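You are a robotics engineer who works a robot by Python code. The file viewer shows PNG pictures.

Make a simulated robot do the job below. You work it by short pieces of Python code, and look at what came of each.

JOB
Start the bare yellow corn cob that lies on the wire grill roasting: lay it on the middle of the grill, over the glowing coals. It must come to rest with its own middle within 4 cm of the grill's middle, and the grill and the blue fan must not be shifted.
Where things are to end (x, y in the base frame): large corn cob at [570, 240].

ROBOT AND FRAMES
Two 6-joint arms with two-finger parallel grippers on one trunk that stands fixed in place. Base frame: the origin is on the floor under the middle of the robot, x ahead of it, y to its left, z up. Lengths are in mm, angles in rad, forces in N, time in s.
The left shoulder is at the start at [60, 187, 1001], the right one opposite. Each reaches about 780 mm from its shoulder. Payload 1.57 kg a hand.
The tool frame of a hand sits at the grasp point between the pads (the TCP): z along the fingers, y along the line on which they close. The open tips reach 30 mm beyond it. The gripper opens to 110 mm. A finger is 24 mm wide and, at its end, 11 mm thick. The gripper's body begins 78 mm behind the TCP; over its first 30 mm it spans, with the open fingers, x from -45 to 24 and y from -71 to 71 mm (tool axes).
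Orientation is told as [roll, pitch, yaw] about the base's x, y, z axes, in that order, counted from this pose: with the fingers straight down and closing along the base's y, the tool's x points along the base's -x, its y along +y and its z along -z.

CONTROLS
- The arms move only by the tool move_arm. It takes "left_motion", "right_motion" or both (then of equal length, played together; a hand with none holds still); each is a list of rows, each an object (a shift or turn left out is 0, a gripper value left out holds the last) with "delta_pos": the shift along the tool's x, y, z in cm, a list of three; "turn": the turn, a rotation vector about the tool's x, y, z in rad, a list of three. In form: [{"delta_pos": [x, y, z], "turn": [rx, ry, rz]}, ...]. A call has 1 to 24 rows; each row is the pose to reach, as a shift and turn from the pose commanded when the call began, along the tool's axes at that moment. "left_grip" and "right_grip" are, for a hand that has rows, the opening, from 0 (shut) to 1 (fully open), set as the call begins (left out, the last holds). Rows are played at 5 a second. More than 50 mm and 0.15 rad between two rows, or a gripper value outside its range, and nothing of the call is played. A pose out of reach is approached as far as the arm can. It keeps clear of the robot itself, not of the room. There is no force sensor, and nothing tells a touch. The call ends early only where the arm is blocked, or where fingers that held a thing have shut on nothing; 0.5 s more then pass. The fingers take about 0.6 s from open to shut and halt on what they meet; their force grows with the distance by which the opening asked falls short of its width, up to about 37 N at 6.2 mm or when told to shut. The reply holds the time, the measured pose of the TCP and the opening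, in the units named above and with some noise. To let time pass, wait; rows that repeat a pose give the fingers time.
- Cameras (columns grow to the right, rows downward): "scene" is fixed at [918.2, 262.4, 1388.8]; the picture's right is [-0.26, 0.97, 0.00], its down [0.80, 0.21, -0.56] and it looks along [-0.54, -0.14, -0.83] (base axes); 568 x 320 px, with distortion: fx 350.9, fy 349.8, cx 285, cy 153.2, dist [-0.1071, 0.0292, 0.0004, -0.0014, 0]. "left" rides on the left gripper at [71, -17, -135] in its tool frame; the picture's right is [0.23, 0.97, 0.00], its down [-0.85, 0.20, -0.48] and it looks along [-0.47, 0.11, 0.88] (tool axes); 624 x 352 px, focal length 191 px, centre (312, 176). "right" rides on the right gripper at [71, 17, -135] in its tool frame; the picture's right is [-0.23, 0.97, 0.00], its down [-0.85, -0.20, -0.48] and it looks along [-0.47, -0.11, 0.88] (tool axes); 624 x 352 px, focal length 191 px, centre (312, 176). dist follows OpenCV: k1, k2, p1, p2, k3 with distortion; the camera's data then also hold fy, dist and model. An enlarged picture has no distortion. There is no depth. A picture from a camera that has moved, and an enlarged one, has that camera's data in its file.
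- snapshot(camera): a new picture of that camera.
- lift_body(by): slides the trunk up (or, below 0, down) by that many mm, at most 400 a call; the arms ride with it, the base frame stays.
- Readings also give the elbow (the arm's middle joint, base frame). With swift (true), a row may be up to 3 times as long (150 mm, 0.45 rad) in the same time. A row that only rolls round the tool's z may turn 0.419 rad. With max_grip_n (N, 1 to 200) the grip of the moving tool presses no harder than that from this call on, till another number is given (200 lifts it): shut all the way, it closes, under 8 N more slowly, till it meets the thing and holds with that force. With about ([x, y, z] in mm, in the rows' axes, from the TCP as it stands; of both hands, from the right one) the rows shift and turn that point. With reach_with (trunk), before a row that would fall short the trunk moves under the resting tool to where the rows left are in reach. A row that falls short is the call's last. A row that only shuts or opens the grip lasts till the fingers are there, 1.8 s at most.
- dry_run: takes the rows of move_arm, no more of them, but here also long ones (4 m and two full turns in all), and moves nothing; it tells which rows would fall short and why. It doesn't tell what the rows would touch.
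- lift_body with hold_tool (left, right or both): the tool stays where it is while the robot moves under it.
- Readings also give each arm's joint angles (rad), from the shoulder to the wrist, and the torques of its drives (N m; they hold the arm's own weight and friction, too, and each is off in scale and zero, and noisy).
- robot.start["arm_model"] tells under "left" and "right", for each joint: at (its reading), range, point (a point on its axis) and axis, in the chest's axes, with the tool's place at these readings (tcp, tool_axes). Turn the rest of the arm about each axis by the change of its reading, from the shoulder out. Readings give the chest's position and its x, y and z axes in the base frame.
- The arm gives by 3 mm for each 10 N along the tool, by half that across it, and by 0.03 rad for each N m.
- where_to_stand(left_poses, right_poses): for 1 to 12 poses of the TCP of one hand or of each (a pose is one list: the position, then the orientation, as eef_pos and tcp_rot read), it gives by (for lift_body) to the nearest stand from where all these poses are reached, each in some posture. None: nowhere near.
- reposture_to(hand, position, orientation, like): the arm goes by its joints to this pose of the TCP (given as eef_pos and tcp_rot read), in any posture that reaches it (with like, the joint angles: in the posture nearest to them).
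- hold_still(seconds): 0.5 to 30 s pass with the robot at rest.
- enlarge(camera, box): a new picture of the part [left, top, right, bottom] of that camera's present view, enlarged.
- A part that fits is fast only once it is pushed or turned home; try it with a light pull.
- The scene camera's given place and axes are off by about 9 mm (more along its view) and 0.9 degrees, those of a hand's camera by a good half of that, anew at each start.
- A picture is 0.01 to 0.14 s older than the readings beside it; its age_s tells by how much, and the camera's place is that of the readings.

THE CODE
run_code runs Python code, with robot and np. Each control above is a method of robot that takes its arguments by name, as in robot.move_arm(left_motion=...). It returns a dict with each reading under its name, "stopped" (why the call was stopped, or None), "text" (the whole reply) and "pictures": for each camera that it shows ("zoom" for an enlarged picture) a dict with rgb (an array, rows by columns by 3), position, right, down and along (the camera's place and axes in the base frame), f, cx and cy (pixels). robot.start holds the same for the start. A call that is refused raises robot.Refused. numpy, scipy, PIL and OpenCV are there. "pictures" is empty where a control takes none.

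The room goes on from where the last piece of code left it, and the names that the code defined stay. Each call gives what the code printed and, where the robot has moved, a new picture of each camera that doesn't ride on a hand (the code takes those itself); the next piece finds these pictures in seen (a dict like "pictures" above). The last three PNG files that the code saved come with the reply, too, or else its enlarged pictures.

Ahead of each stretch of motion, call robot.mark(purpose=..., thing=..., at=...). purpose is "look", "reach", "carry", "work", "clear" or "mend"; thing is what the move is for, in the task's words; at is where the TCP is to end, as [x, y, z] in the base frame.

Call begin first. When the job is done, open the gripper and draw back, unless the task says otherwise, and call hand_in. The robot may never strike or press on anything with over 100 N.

Request:
begin()

```text
The code runs in /workdir/runs/start0.
clock: 0.0
left_eef_pos: [472.9, 307.5, 866.2]
left_tcp_rot: [0.001, 0.001, 0.002]
left_opening: 110.0
left_joint angles: [0.283, 0.632, 0.0, 1.484, 0.0, 1.025, -0.283]
left_joint torques: [-0.52, -12.03, -0.04, -4.12, 0.01, 0.02, -0.05]
left_elbow: [248.9, 244.4, 1213.0]
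right_eef_pos: [403.6, -52.1, 927.9]
right_tcp_rot: [-0.001, 0.002, 0.0]
right_opening: 110.0
right_joint angles: [-0.377, 0.351, 0.0, 1.696, 0.0, 1.094, 0.377]
right_joint torques: [-1.08, -10.52, 0.69, -5.18, 0.21, 0.02, -0.29]
right_elbow: [179.9, -138.0, 1255.9]
trunk travel left (down, up): [-529.0, 461.0]
chest position: [1.2, 1.1, 999.7]
chest axes: [[1.0, 0.0, -0.0014], [0.0, 1.0, -0.0007], [0.0014, 0.0007, 1.0]]
at 0 s; pictures: scene
```

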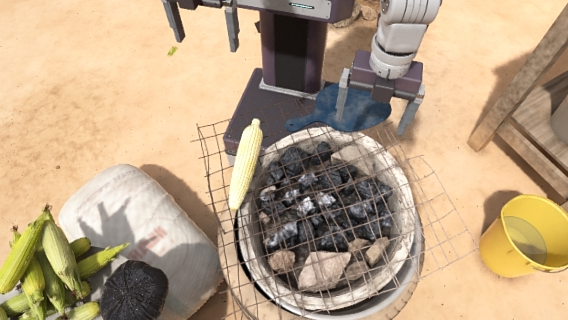

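```python
from PIL import Image
import cv2
print(robot.start.keys())
def save(p,name,scale=1):
    im=Image.fromarray(p['rgb'])
    if scale!=1: im=im.resize((im.width*scale,im.height*scale),Image.LANCZOS)
    im.save(name)
def info(p): return {k:(v if k!='rgb' else v.shape) for k,v in p.items()}
S=robot.snapshot(camera='scene')['pictures']['scene']
L=robot.snapshot(camera='left')['pictures']['left']
Rr=robot.snapshot(camera='right')['pictures']['right']
for p in (S,L,Rr): print(info(p))
save(S,'s.png',3);save(L,'l.png',2);save(Rr,'r.png',2)
```

```text
dict_keys(['stopped', 'text', 'clock', 'left_eef_pos', 'left_tcp_rot', 'left_opening', 'left_joint angles', 'left_joint torques', 'left_elbow', 'right_eef_pos', 'right_tcp_rot', 'right_opening', 'right_joint angles', 'right_joint torques', 'right_elbow', 'trunk travel left (down, up)', 'chest position', 'chest axes', 'pictures', 'arm_model'])
{'position': array([ 918.2,  262.4, 1388.8]), 'right': array([-0.2582,  0.9661,  0.    ]), 'down': array([ 0.8012,  0.2141, -0.5588]), 'along': array([-0.5398, -0.1443, -0.8293]), 'f': 350.9, 'cx': 285.0, 'cy': 153.2, 'fy': 349.8, 'dist': array([-0.1071,  0.0292,  0.0004, -0.0014,  0.    ]), 'model': 'radial', 'age_s': 0.092, 'rgb': (320, 568, 3)}
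{'position': array([ 401.3,  290.6, 1001.3]), 'right': array([-0.2274,  0.9738,  0.0017]), 'down': array([0.8548, 0.1987, 0.4794]), 'along': array([ 0.4665,  0.1104, -0.8777]), 'f': 190.7, 'cx': 312.0, 'cy': 176.0, 'age_s': 0.049, 'rgb': (352, 624, 3)}
{'position': array([ 331.9,  -34.2, 1061.5]), 'right': array([ 0.2266,  0.9739, -0.002 ]), 'down': array([ 0.8561, -0.1982,  0.4775]), 'along': array([ 0.4647, -0.1099, -0.8786]), 'f': 190.7, 'cx': 312.0, 'cy': 176.0, 'age_s': 0.053, 'rgb': (352, 624, 3)}
at 0 s; pictures: s.png, l.png, r.png
```

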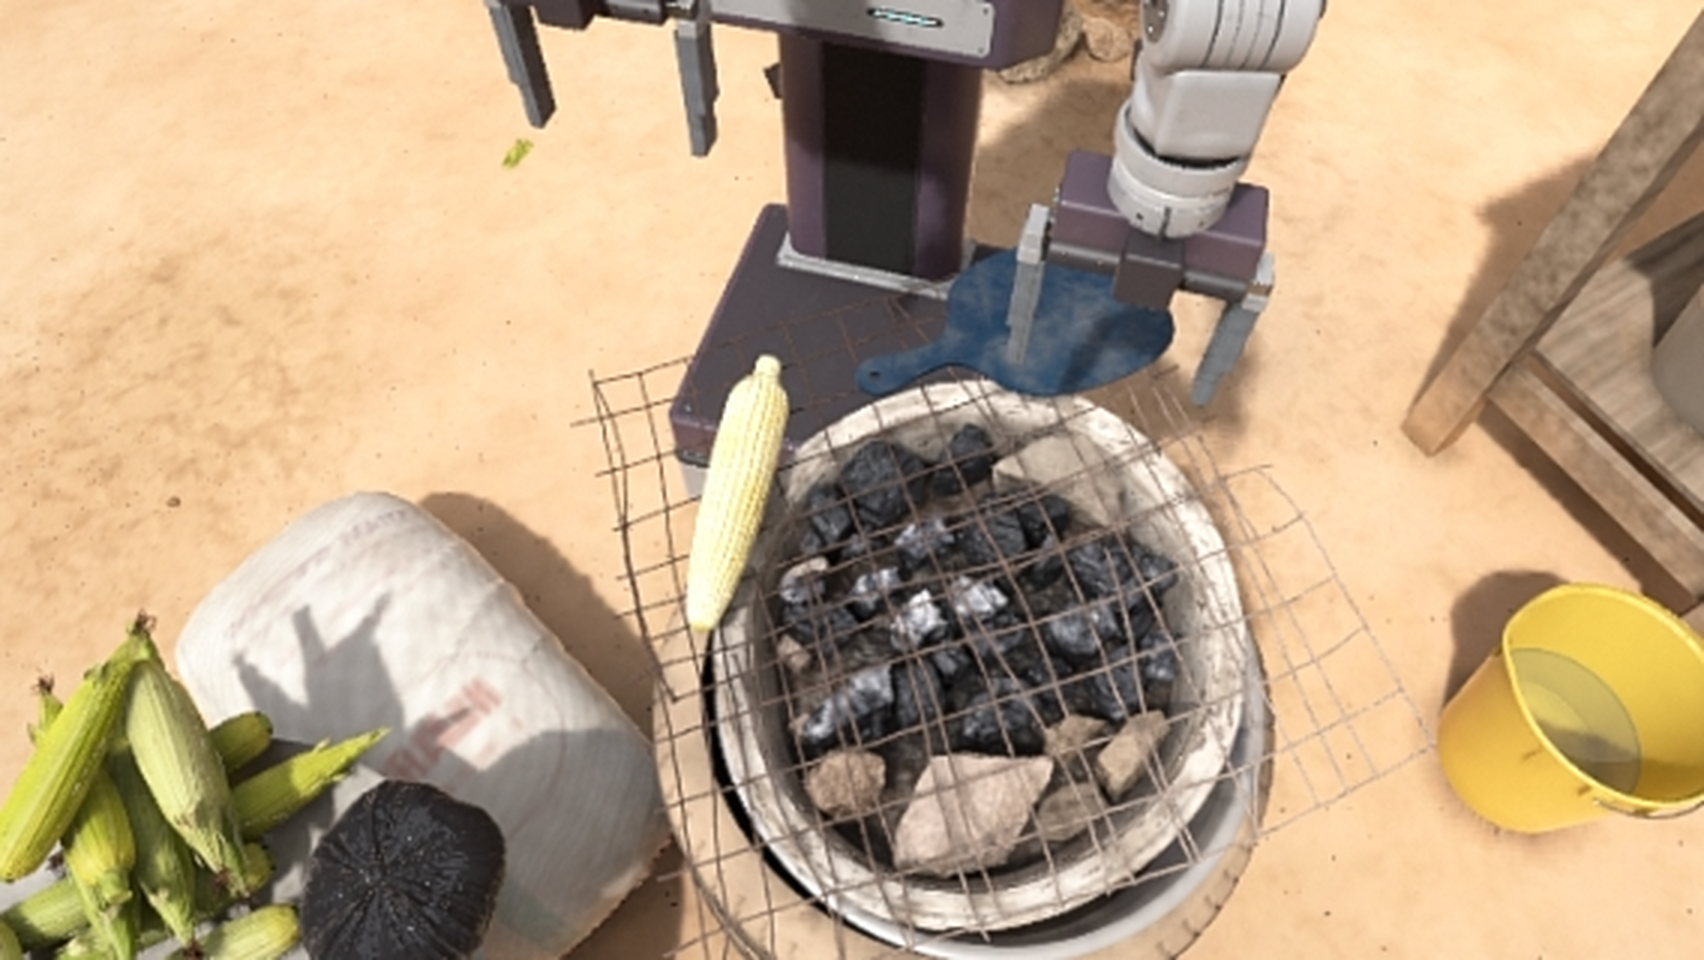

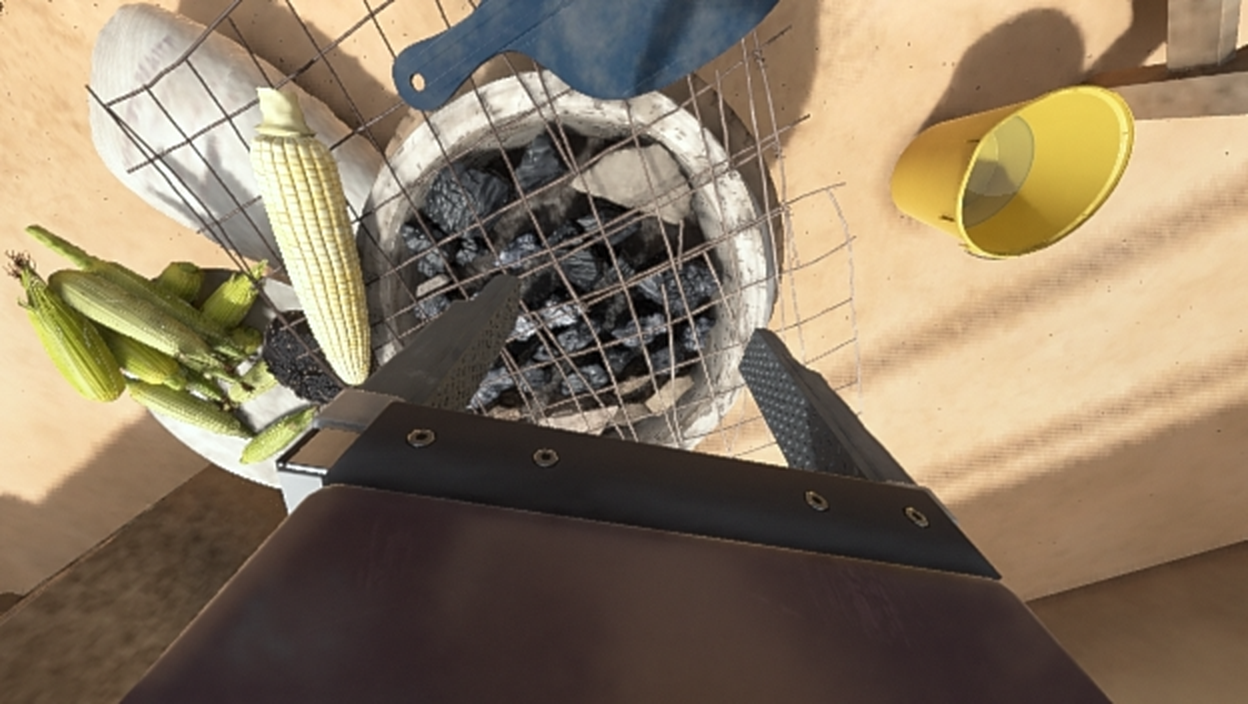

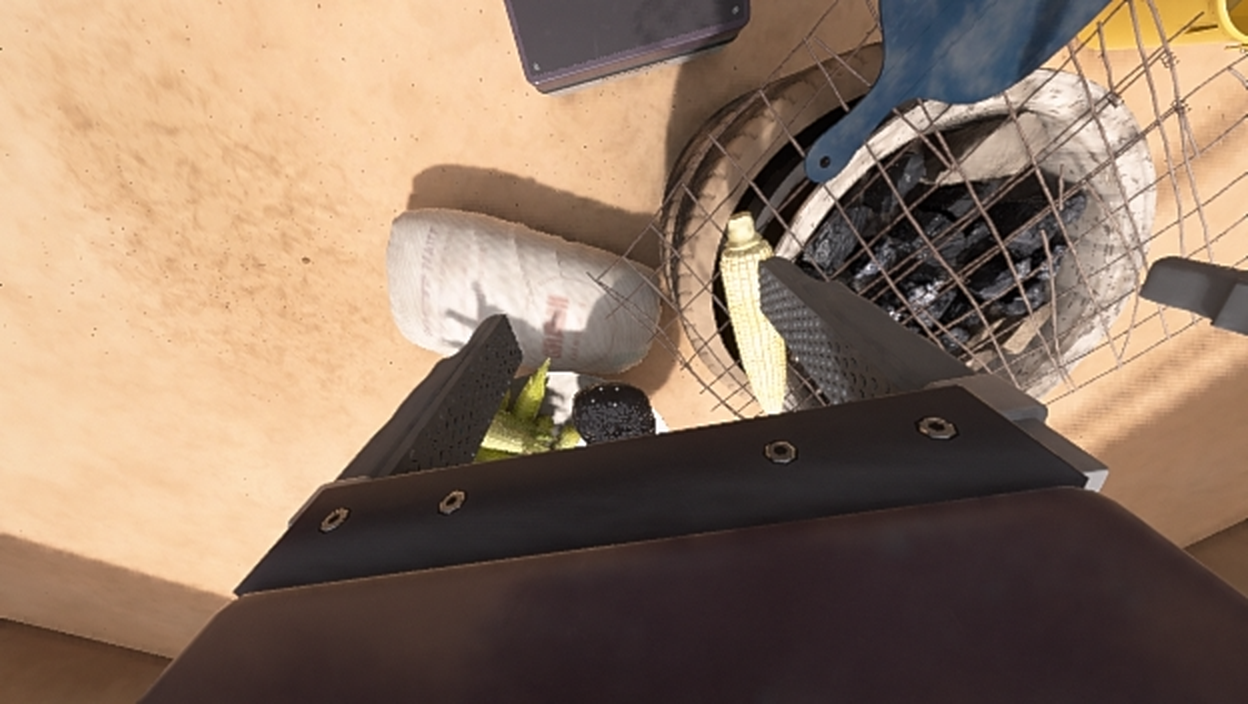

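```python
ZS=robot.enlarge(camera='scene',box=[180,100,340,230])['pictures']['zoom']
ZL=robot.enlarge(camera='left',box=[30,0,270,210])['pictures']['zoom']
ZR=robot.enlarge(camera='right',box=[280,50,470,220])['pictures']['zoom']
for p,n in ((ZS,'zs'),(ZL,'zl'),(ZR,'zr')):
    print(info(p)); save(p,n+'.png')
```

```text
{'position': array([ 918.2,  262.4, 1388.8]), 'right': array([-0.2582,  0.9661,  0.    ]), 'down': array([ 0.8012,  0.2141, -0.5588]), 'along': array([-0.5398, -0.1443, -0.8293]), 'f': 847.9, 'cx': 345.4, 'cy': 130.4, 'age_s': 0.092, 'rgb': (319, 568, 3)}
{'position': array([ 401.3,  290.6, 1001.3]), 'right': array([-0.2274,  0.9738,  0.0017]), 'down': array([0.8548, 0.1987, 0.4794]), 'along': array([ 0.4665,  0.1104, -0.8777]), 'f': 319.6, 'cx': 523.0, 'cy': 295.0, 'age_s': 0.049, 'rgb': (352, 624, 3)}
{'position': array([ 331.9,  -34.2, 1061.5]), 'right': array([ 0.2266,  0.9739, -0.002 ]), 'down': array([ 0.8561, -0.1982,  0.4775]), 'along': array([ 0.4647, -0.1099, -0.8786]), 'f': 394.8, 'cx': 181.6, 'cy': 260.9, 'age_s': 0.053, 'rgb': (352, 624, 3)}
at 0 s; pictures: zs.png, zl.png, zr.png
```

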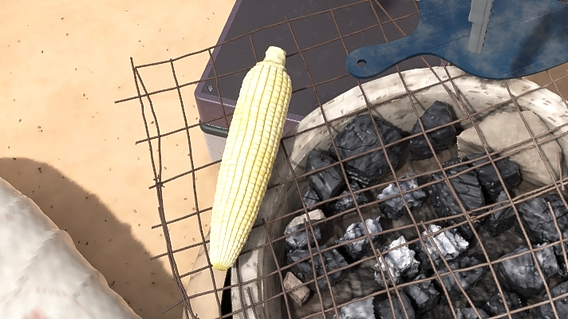

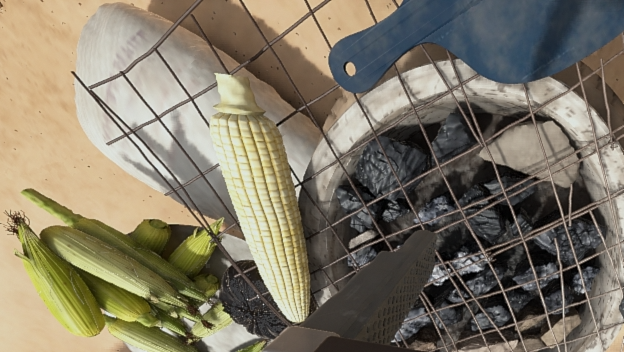

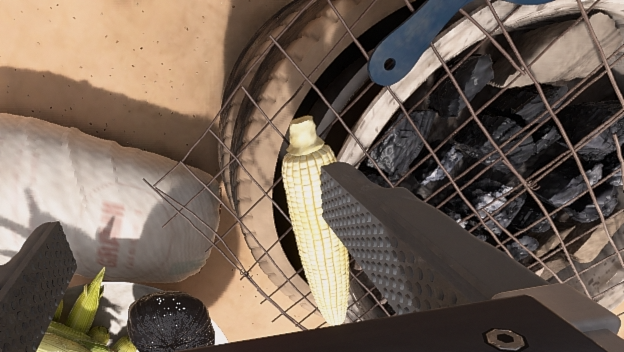

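```python
def ray(p,u,v):
    if 'dist' in p:
        K=np.array([[p['f'],0,p['cx']],[0,p['fy'],p['cy']],[0,0,1.]])
        x,y=cv2.undistortPoints(np.array([[[u,v]]],float),K,np.array(p['dist']))[0,0]
    else: x=(u-p['cx'])/p['f'];y=(v-p['cy'])/p['f']
    d=np.array(p['along'])+x*np.array(p['right'])+y*np.array(p['down'])
    return np.array(p['position'],float),d/np.linalg.norm(d)
def tri(obs):
    A=np.zeros((3,3));b=np.zeros(3);rs=[]
    for p,u,v in obs:
        o,d=ray(p,u,v);M=np.eye(3)-np.outer(d,d);A+=M;b+=M@o;rs.append((o,M))
    X=np.linalg.solve(A,b)
    return X.round(1),[round(float(np.linalg.norm(M@(X-o))),1) for o,M in rs]
def onz(p,u,v,z):
    o,d=ray(p,u,v);return (o+d*(z-o[2])/d[2]).round(1)
def proj(p,X):
    d=np.array(X,float)-p['position'];z=d@p['along'];x=d@p['right']/z;y=d@p['down']/z
    if 'dist' in p:
        k1,k2,p1,p2,k3=p['dist'];r2=x*x+y*y;g=1+k1*r2+k2*r2*r2
        x,y=x*g+2*p1*x*y+p2*(r2+2*x*x),y*g+p1*(r2+2*y*y)+2*p2*x*y
    return np.array([p['cx']+p['f']*x,p['cy']+p.get('fy',p['f'])*y])
P={'hole':[(ZS,362,63),(ZL,350,69),(ZR,389.5,64)],
'corner':[(ZS,131.5,57.5),(ZL,72,71),(ZR,143.5,179)],
'wireend':[(ZS,115,102),(ZL,107,144),(ZR,163,225)],
'stem':[(ZS,276.5,50),(ZL,231,78),(ZR,302,121)],
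'tip':[(ZS,220,267),(ZL,298,320),(ZR,336,326)]}
for k,o in P.items():
    print(k,tri(o),tri(o[:2]),tri(o[1:]),tri(o[::2]))
for p,n in ((ZS,'zs'),(ZL,'zl'),(ZR,'zr')): save(p,n+'.png',3)
```

```text
hole (array([387.4, 138.9, 689.1]), [9.6, 12.8, 6.1]) (array([395. , 146.8, 707. ]), [8.7, 8.7]) (array([392.1, 140.4, 670.9]), [5.3, 5.3]) (array([381.9, 133.9, 693.8]), [3.3, 3.3])
corner (array([439.7, -95.3, 681.6]), [12.9, 16.6, 5.2]) (array([444.5, -88. , 689.7]), [14.1, 14.1]) (array([ 448. , -102.4,  658.3]), [6.5, 6.5]) (array([433. , -97.8, 692. ]), [2.2, 2.2])
wireend (array([494.9, -89.7, 678.4]), [12.5, 16.6, 6.5]) (array([499.7, -82.5, 687.5]), [13.6, 13.6]) (array([505.4, -95.8, 656.2]), [7.5, 7.5]) (array([486.8, -93.5, 685.3]), [3.3, 3.3])
stem (array([412.8,  56.8, 710.7]), [12.1, 15.7, 5.9]) (array([418.5,  65.5, 723.6]), [12.5, 12.5]) (array([419.6,  56.3, 690.4]), [6.0, 6.0]) (array([406.3,  51.3, 719.4]), [1.7, 1.7])
tip (array([646.1,  78.9, 700.2]), [8.1, 11.5, 5.3]) (array([645.2,  83.6, 705.5]), [9.1, 9.1]) (array([662.7,  78.9, 682.1]), [1.3, 1.3]) (array([641.2,  73.2, 704.2]), [1.2, 1.2])
at 0 s; pictures: zs.png, zl.png, zr.png
```

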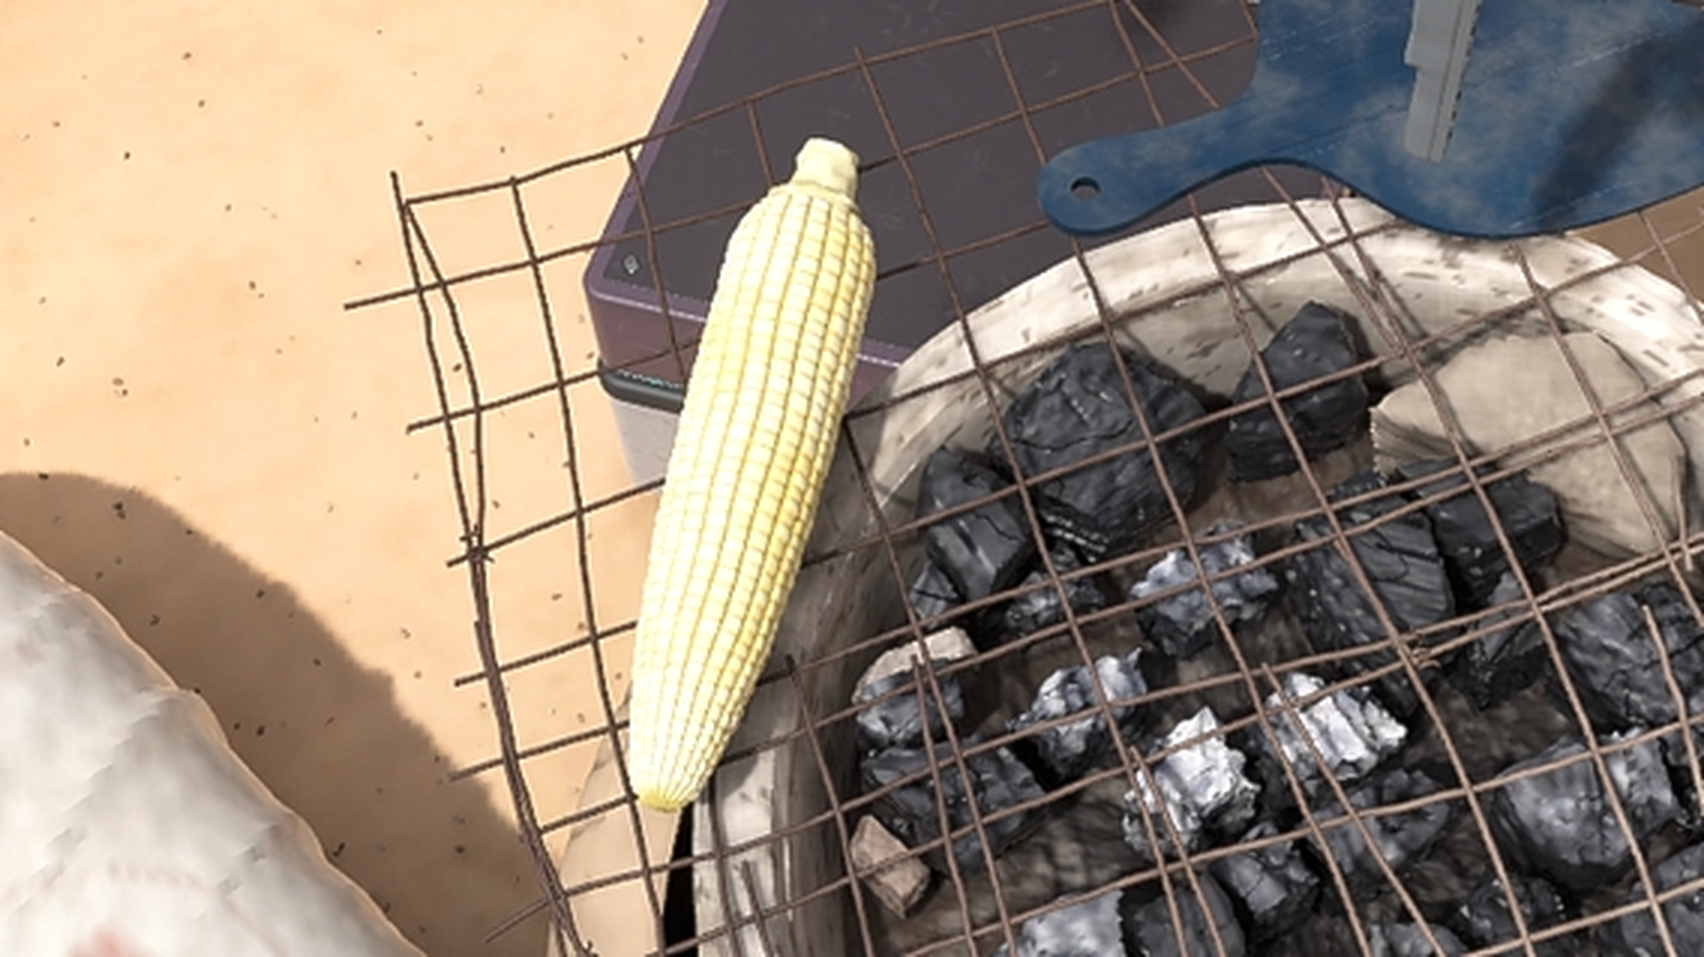

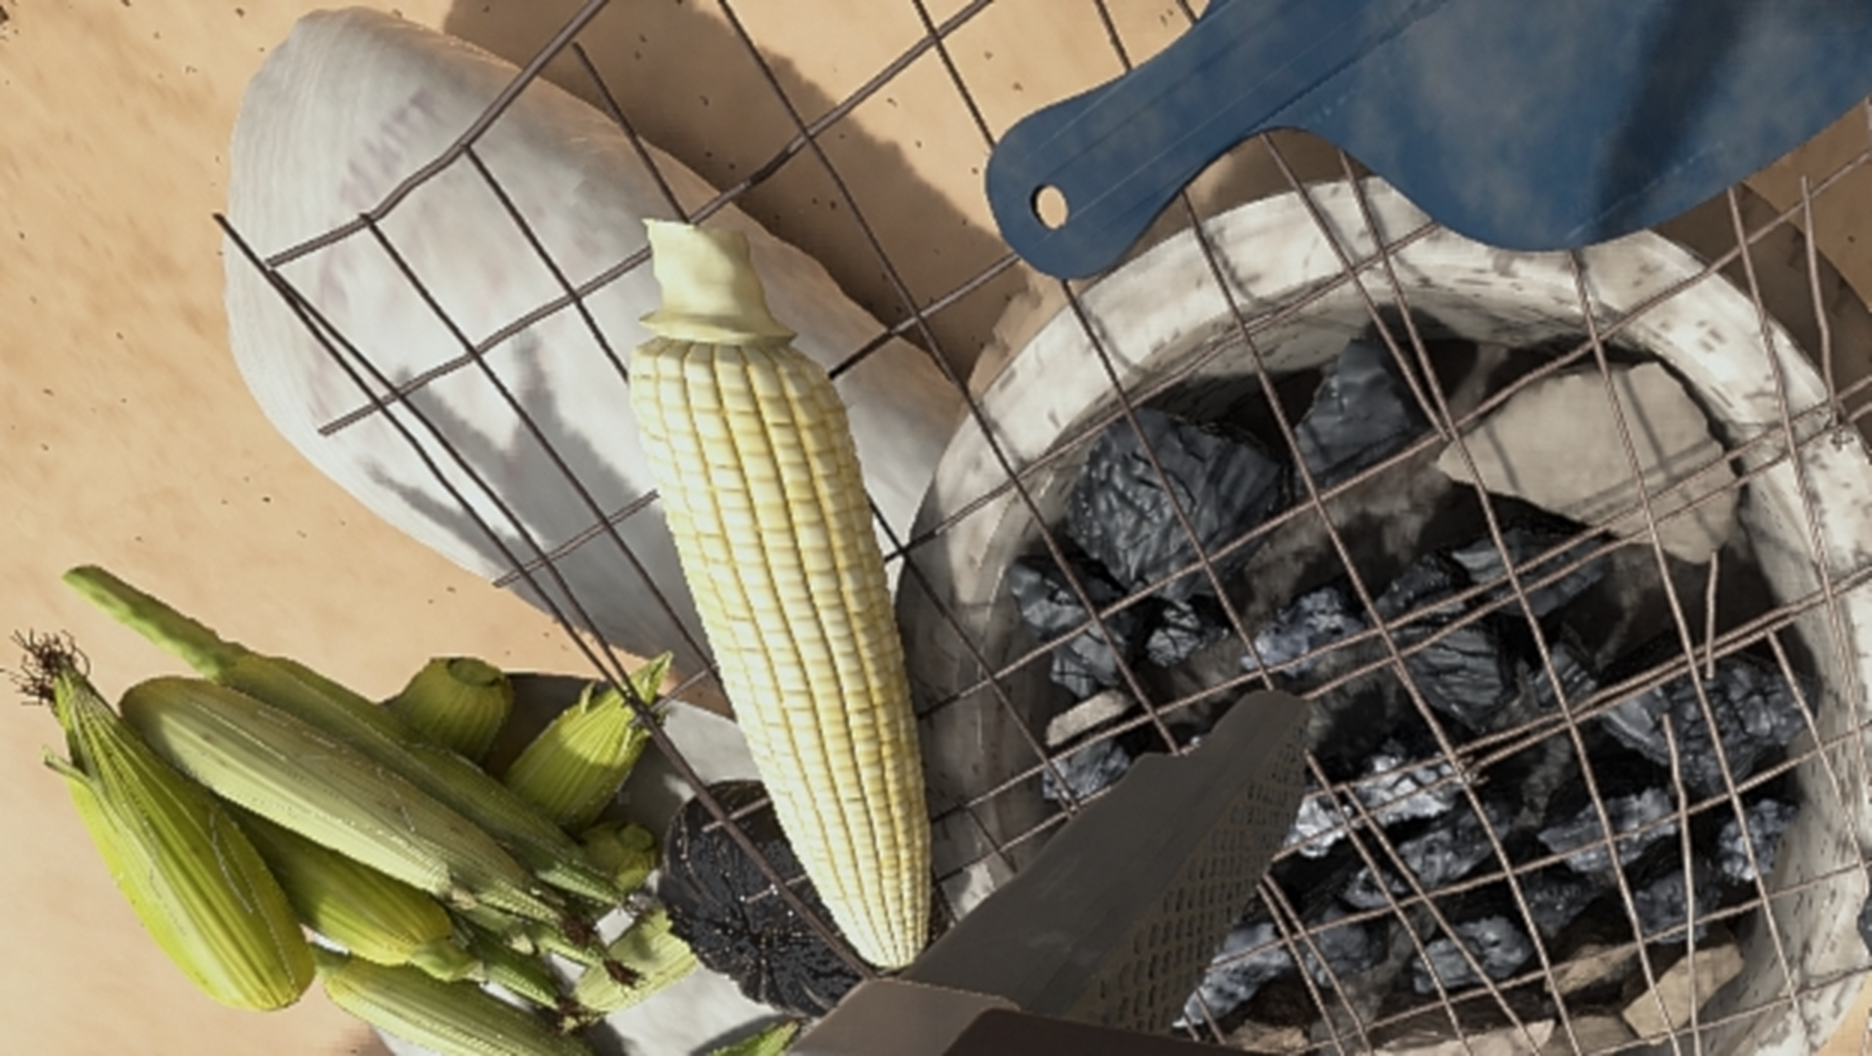

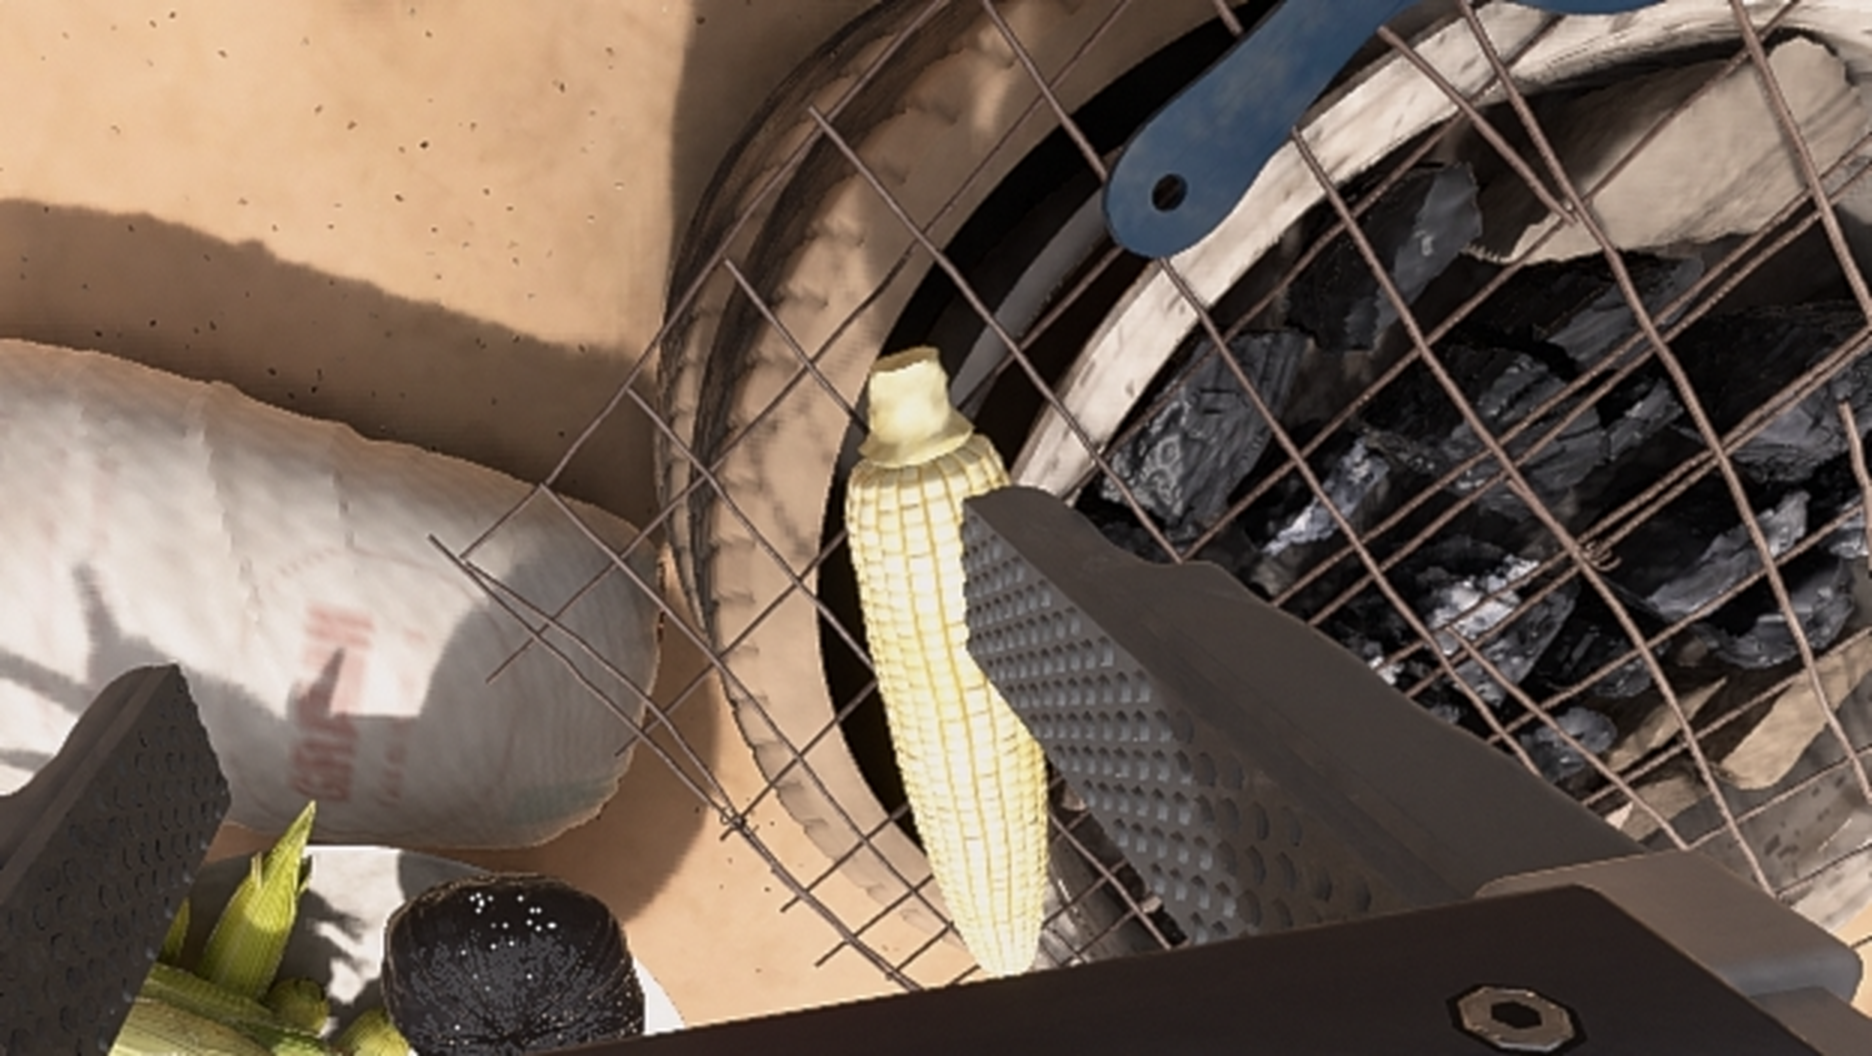

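```python
F1=robot.enlarge(camera='scene',box=[320,70,440,140])['pictures']['zoom']
F2=robot.enlarge(camera='scene',box=[150,0,260,62])['pictures']['zoom']
F3=robot.enlarge(camera='right',box=[504,110,624,178])['pictures']['zoom']
for p,n in ((F1,'f1'),(F2,'f2'),(F3,'f3')):
    im=cv2.resize(p['rgb'],None,fx=2,fy=2,interpolation=cv2.INTER_CUBIC)
    for T in (robot.start['left_eef_pos'],robot.start['right_eef_pos']):
        for s in (-1,1):
            pts=[proj(p,np.array(T)+[dx,s*dy,-30])*2 for dx,dy in((-12,55),(12,55),(12,66),(-12,66))]
            cv2.polylines(im,[np.int32(pts)],True,(255,0,0),1)
    Image.fromarray(im).save(n+'.png')
```

```text
at 0 s; pictures: f1.png, f2.png, f3.png
```

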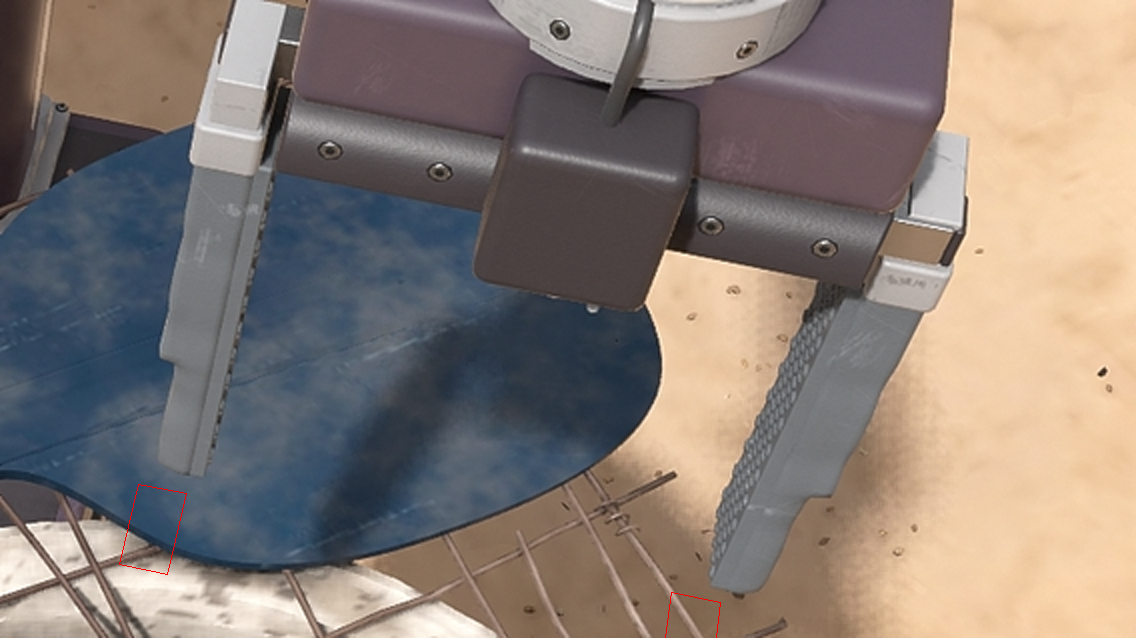

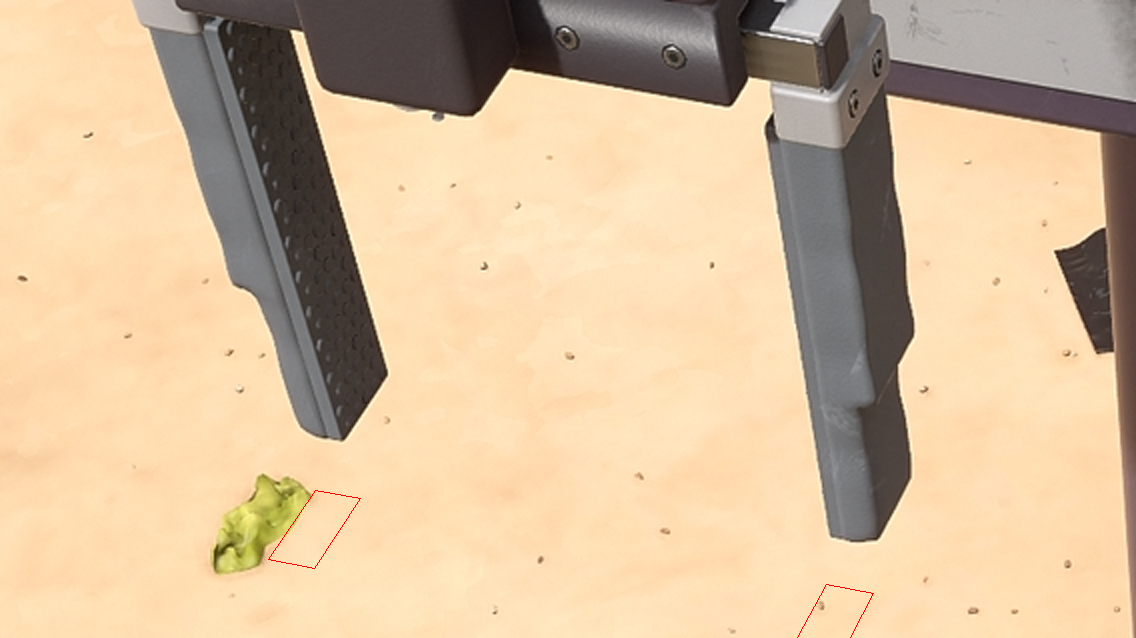

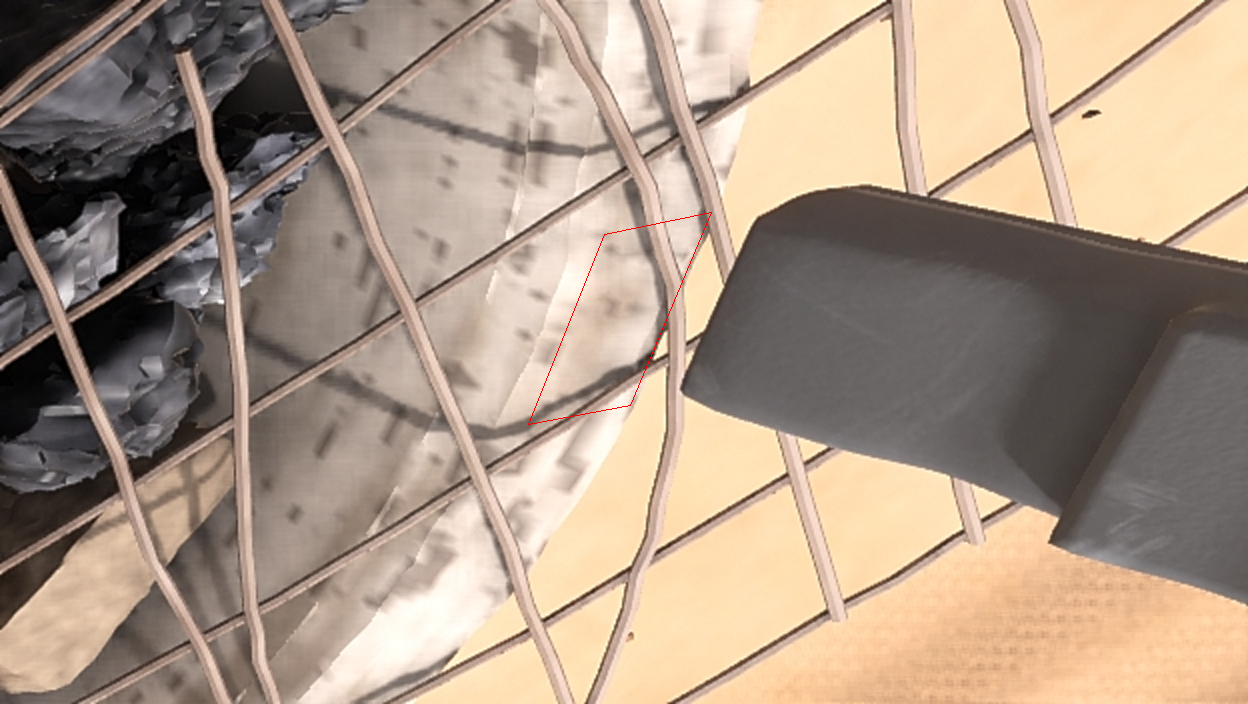

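```python
G1=robot.enlarge(camera='left',box=[220,120,440,244])['pictures']['zoom']
G2=robot.enlarge(camera='right',box=[210,115,430,239])['pictures']['zoom']
for p,n,T in ((G1,'g1',robot.start['left_eef_pos']),(G2,'g2',robot.start['right_eef_pos'])):
    im=cv2.resize(p['rgb'],None,fx=3,fy=3,interpolation=cv2.INTER_CUBIC)
    im=(255*(im/255.)**0.7).astype(np.uint8)
    for s in (-1,1):
        pts=[proj(p,np.array(T)+[dx,s*dy,-30])*3 for dx,dy in((-12,55),(12,55),(12,66),(-12,66))]
        cv2.polylines(im,[np.int32(pts)],True,(255,0,0),1)
    Image.fromarray(im).save(n+'.png')
```

```text
at 0 s; pictures: g1.png, g2.png
```

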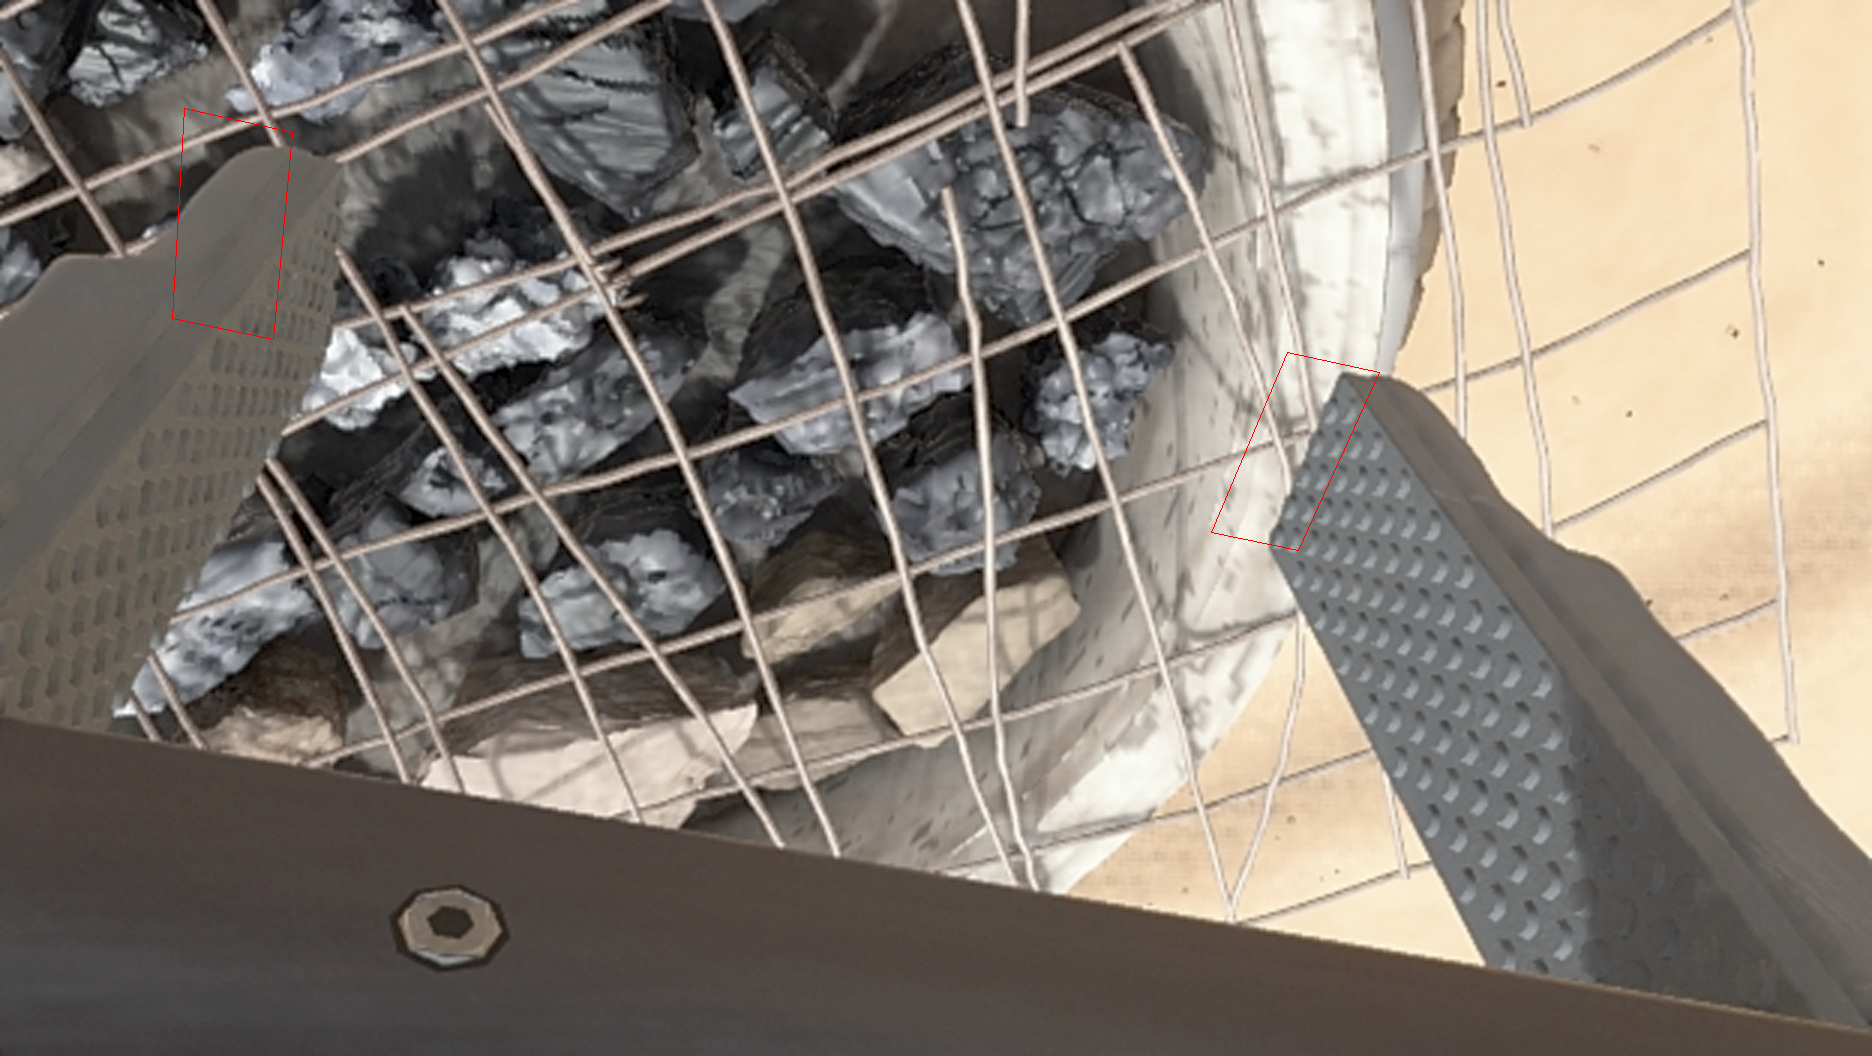

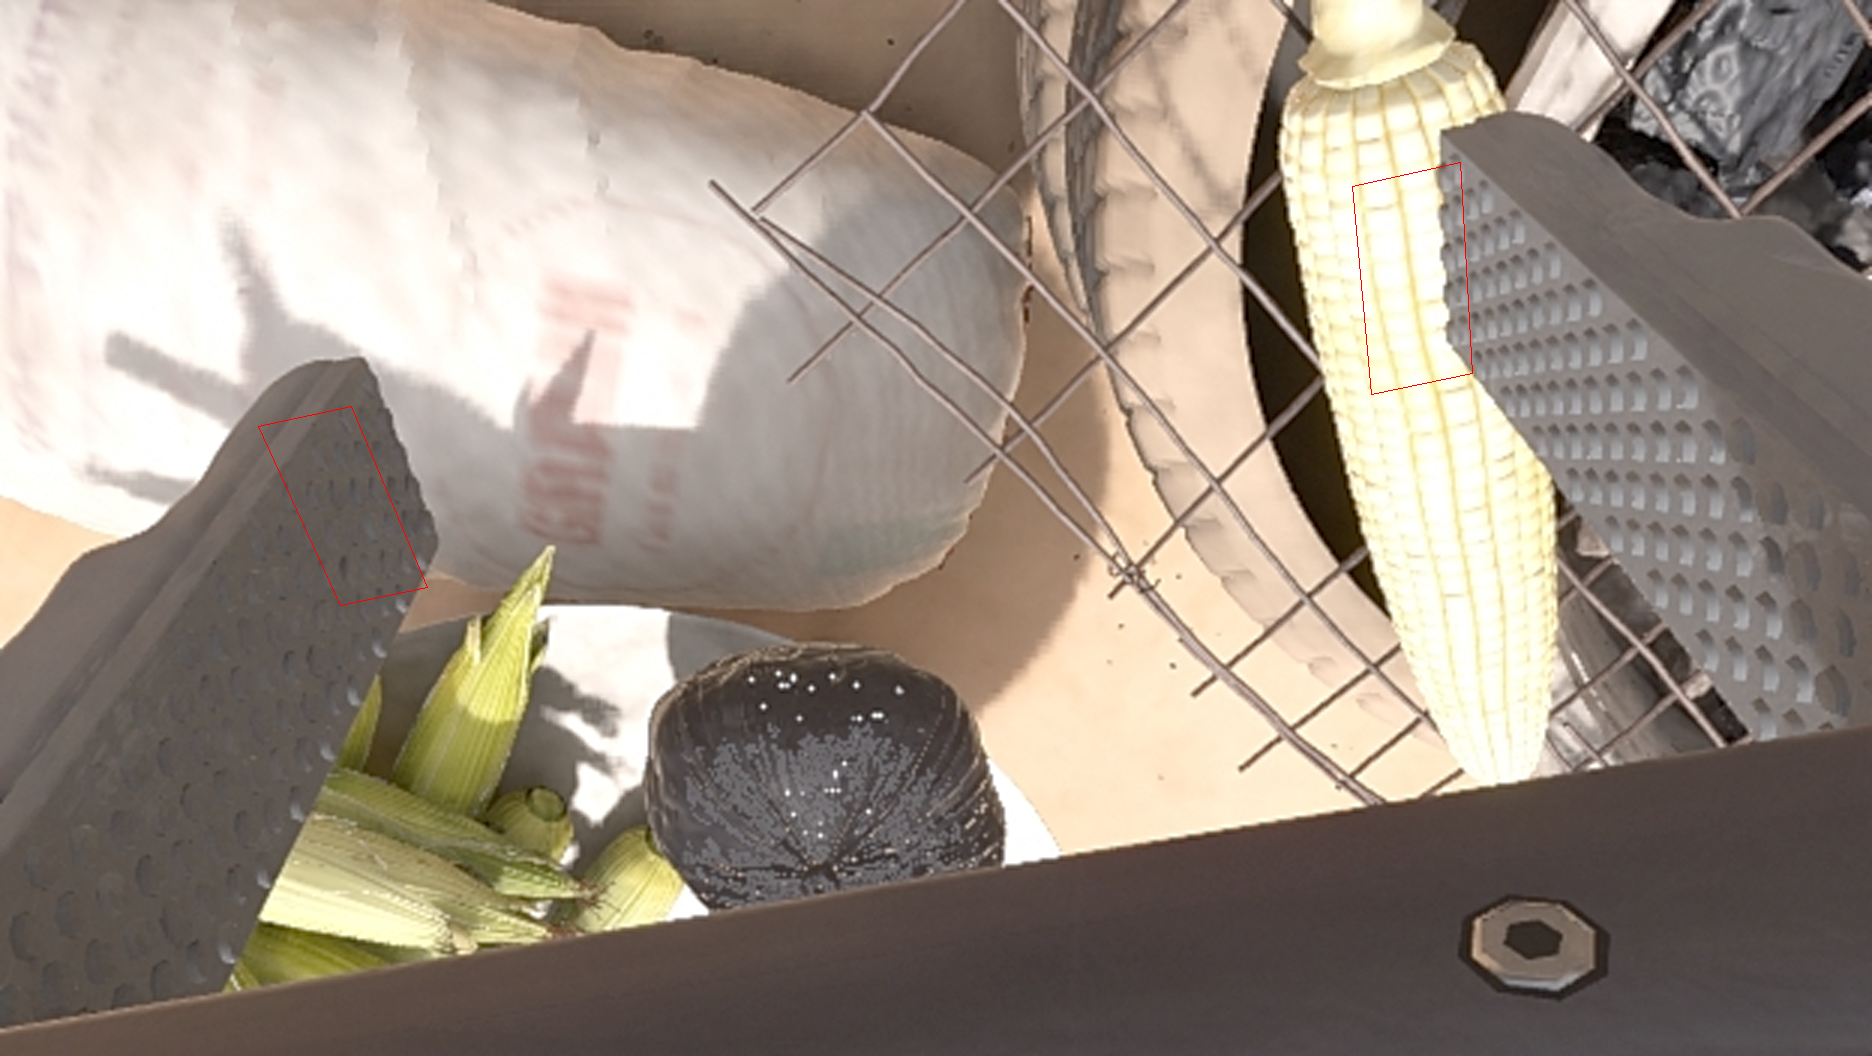

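```python
MS=robot.enlarge(camera='scene',box=[260,110,490,290])['pictures']['zoom']
ML=robot.enlarge(camera='left',box=[190,0,450,230])['pictures']['zoom']
MR=robot.enlarge(camera='right',box=[380,0,624,210])['pictures']['zoom']
for p,n in ((MS,'ms'),(ML,'ml'),(MR,'mr')): save(p,n+'.png',3)
```

```text
at 0 s; pictures: ms.png, ml.png, mr.png
```

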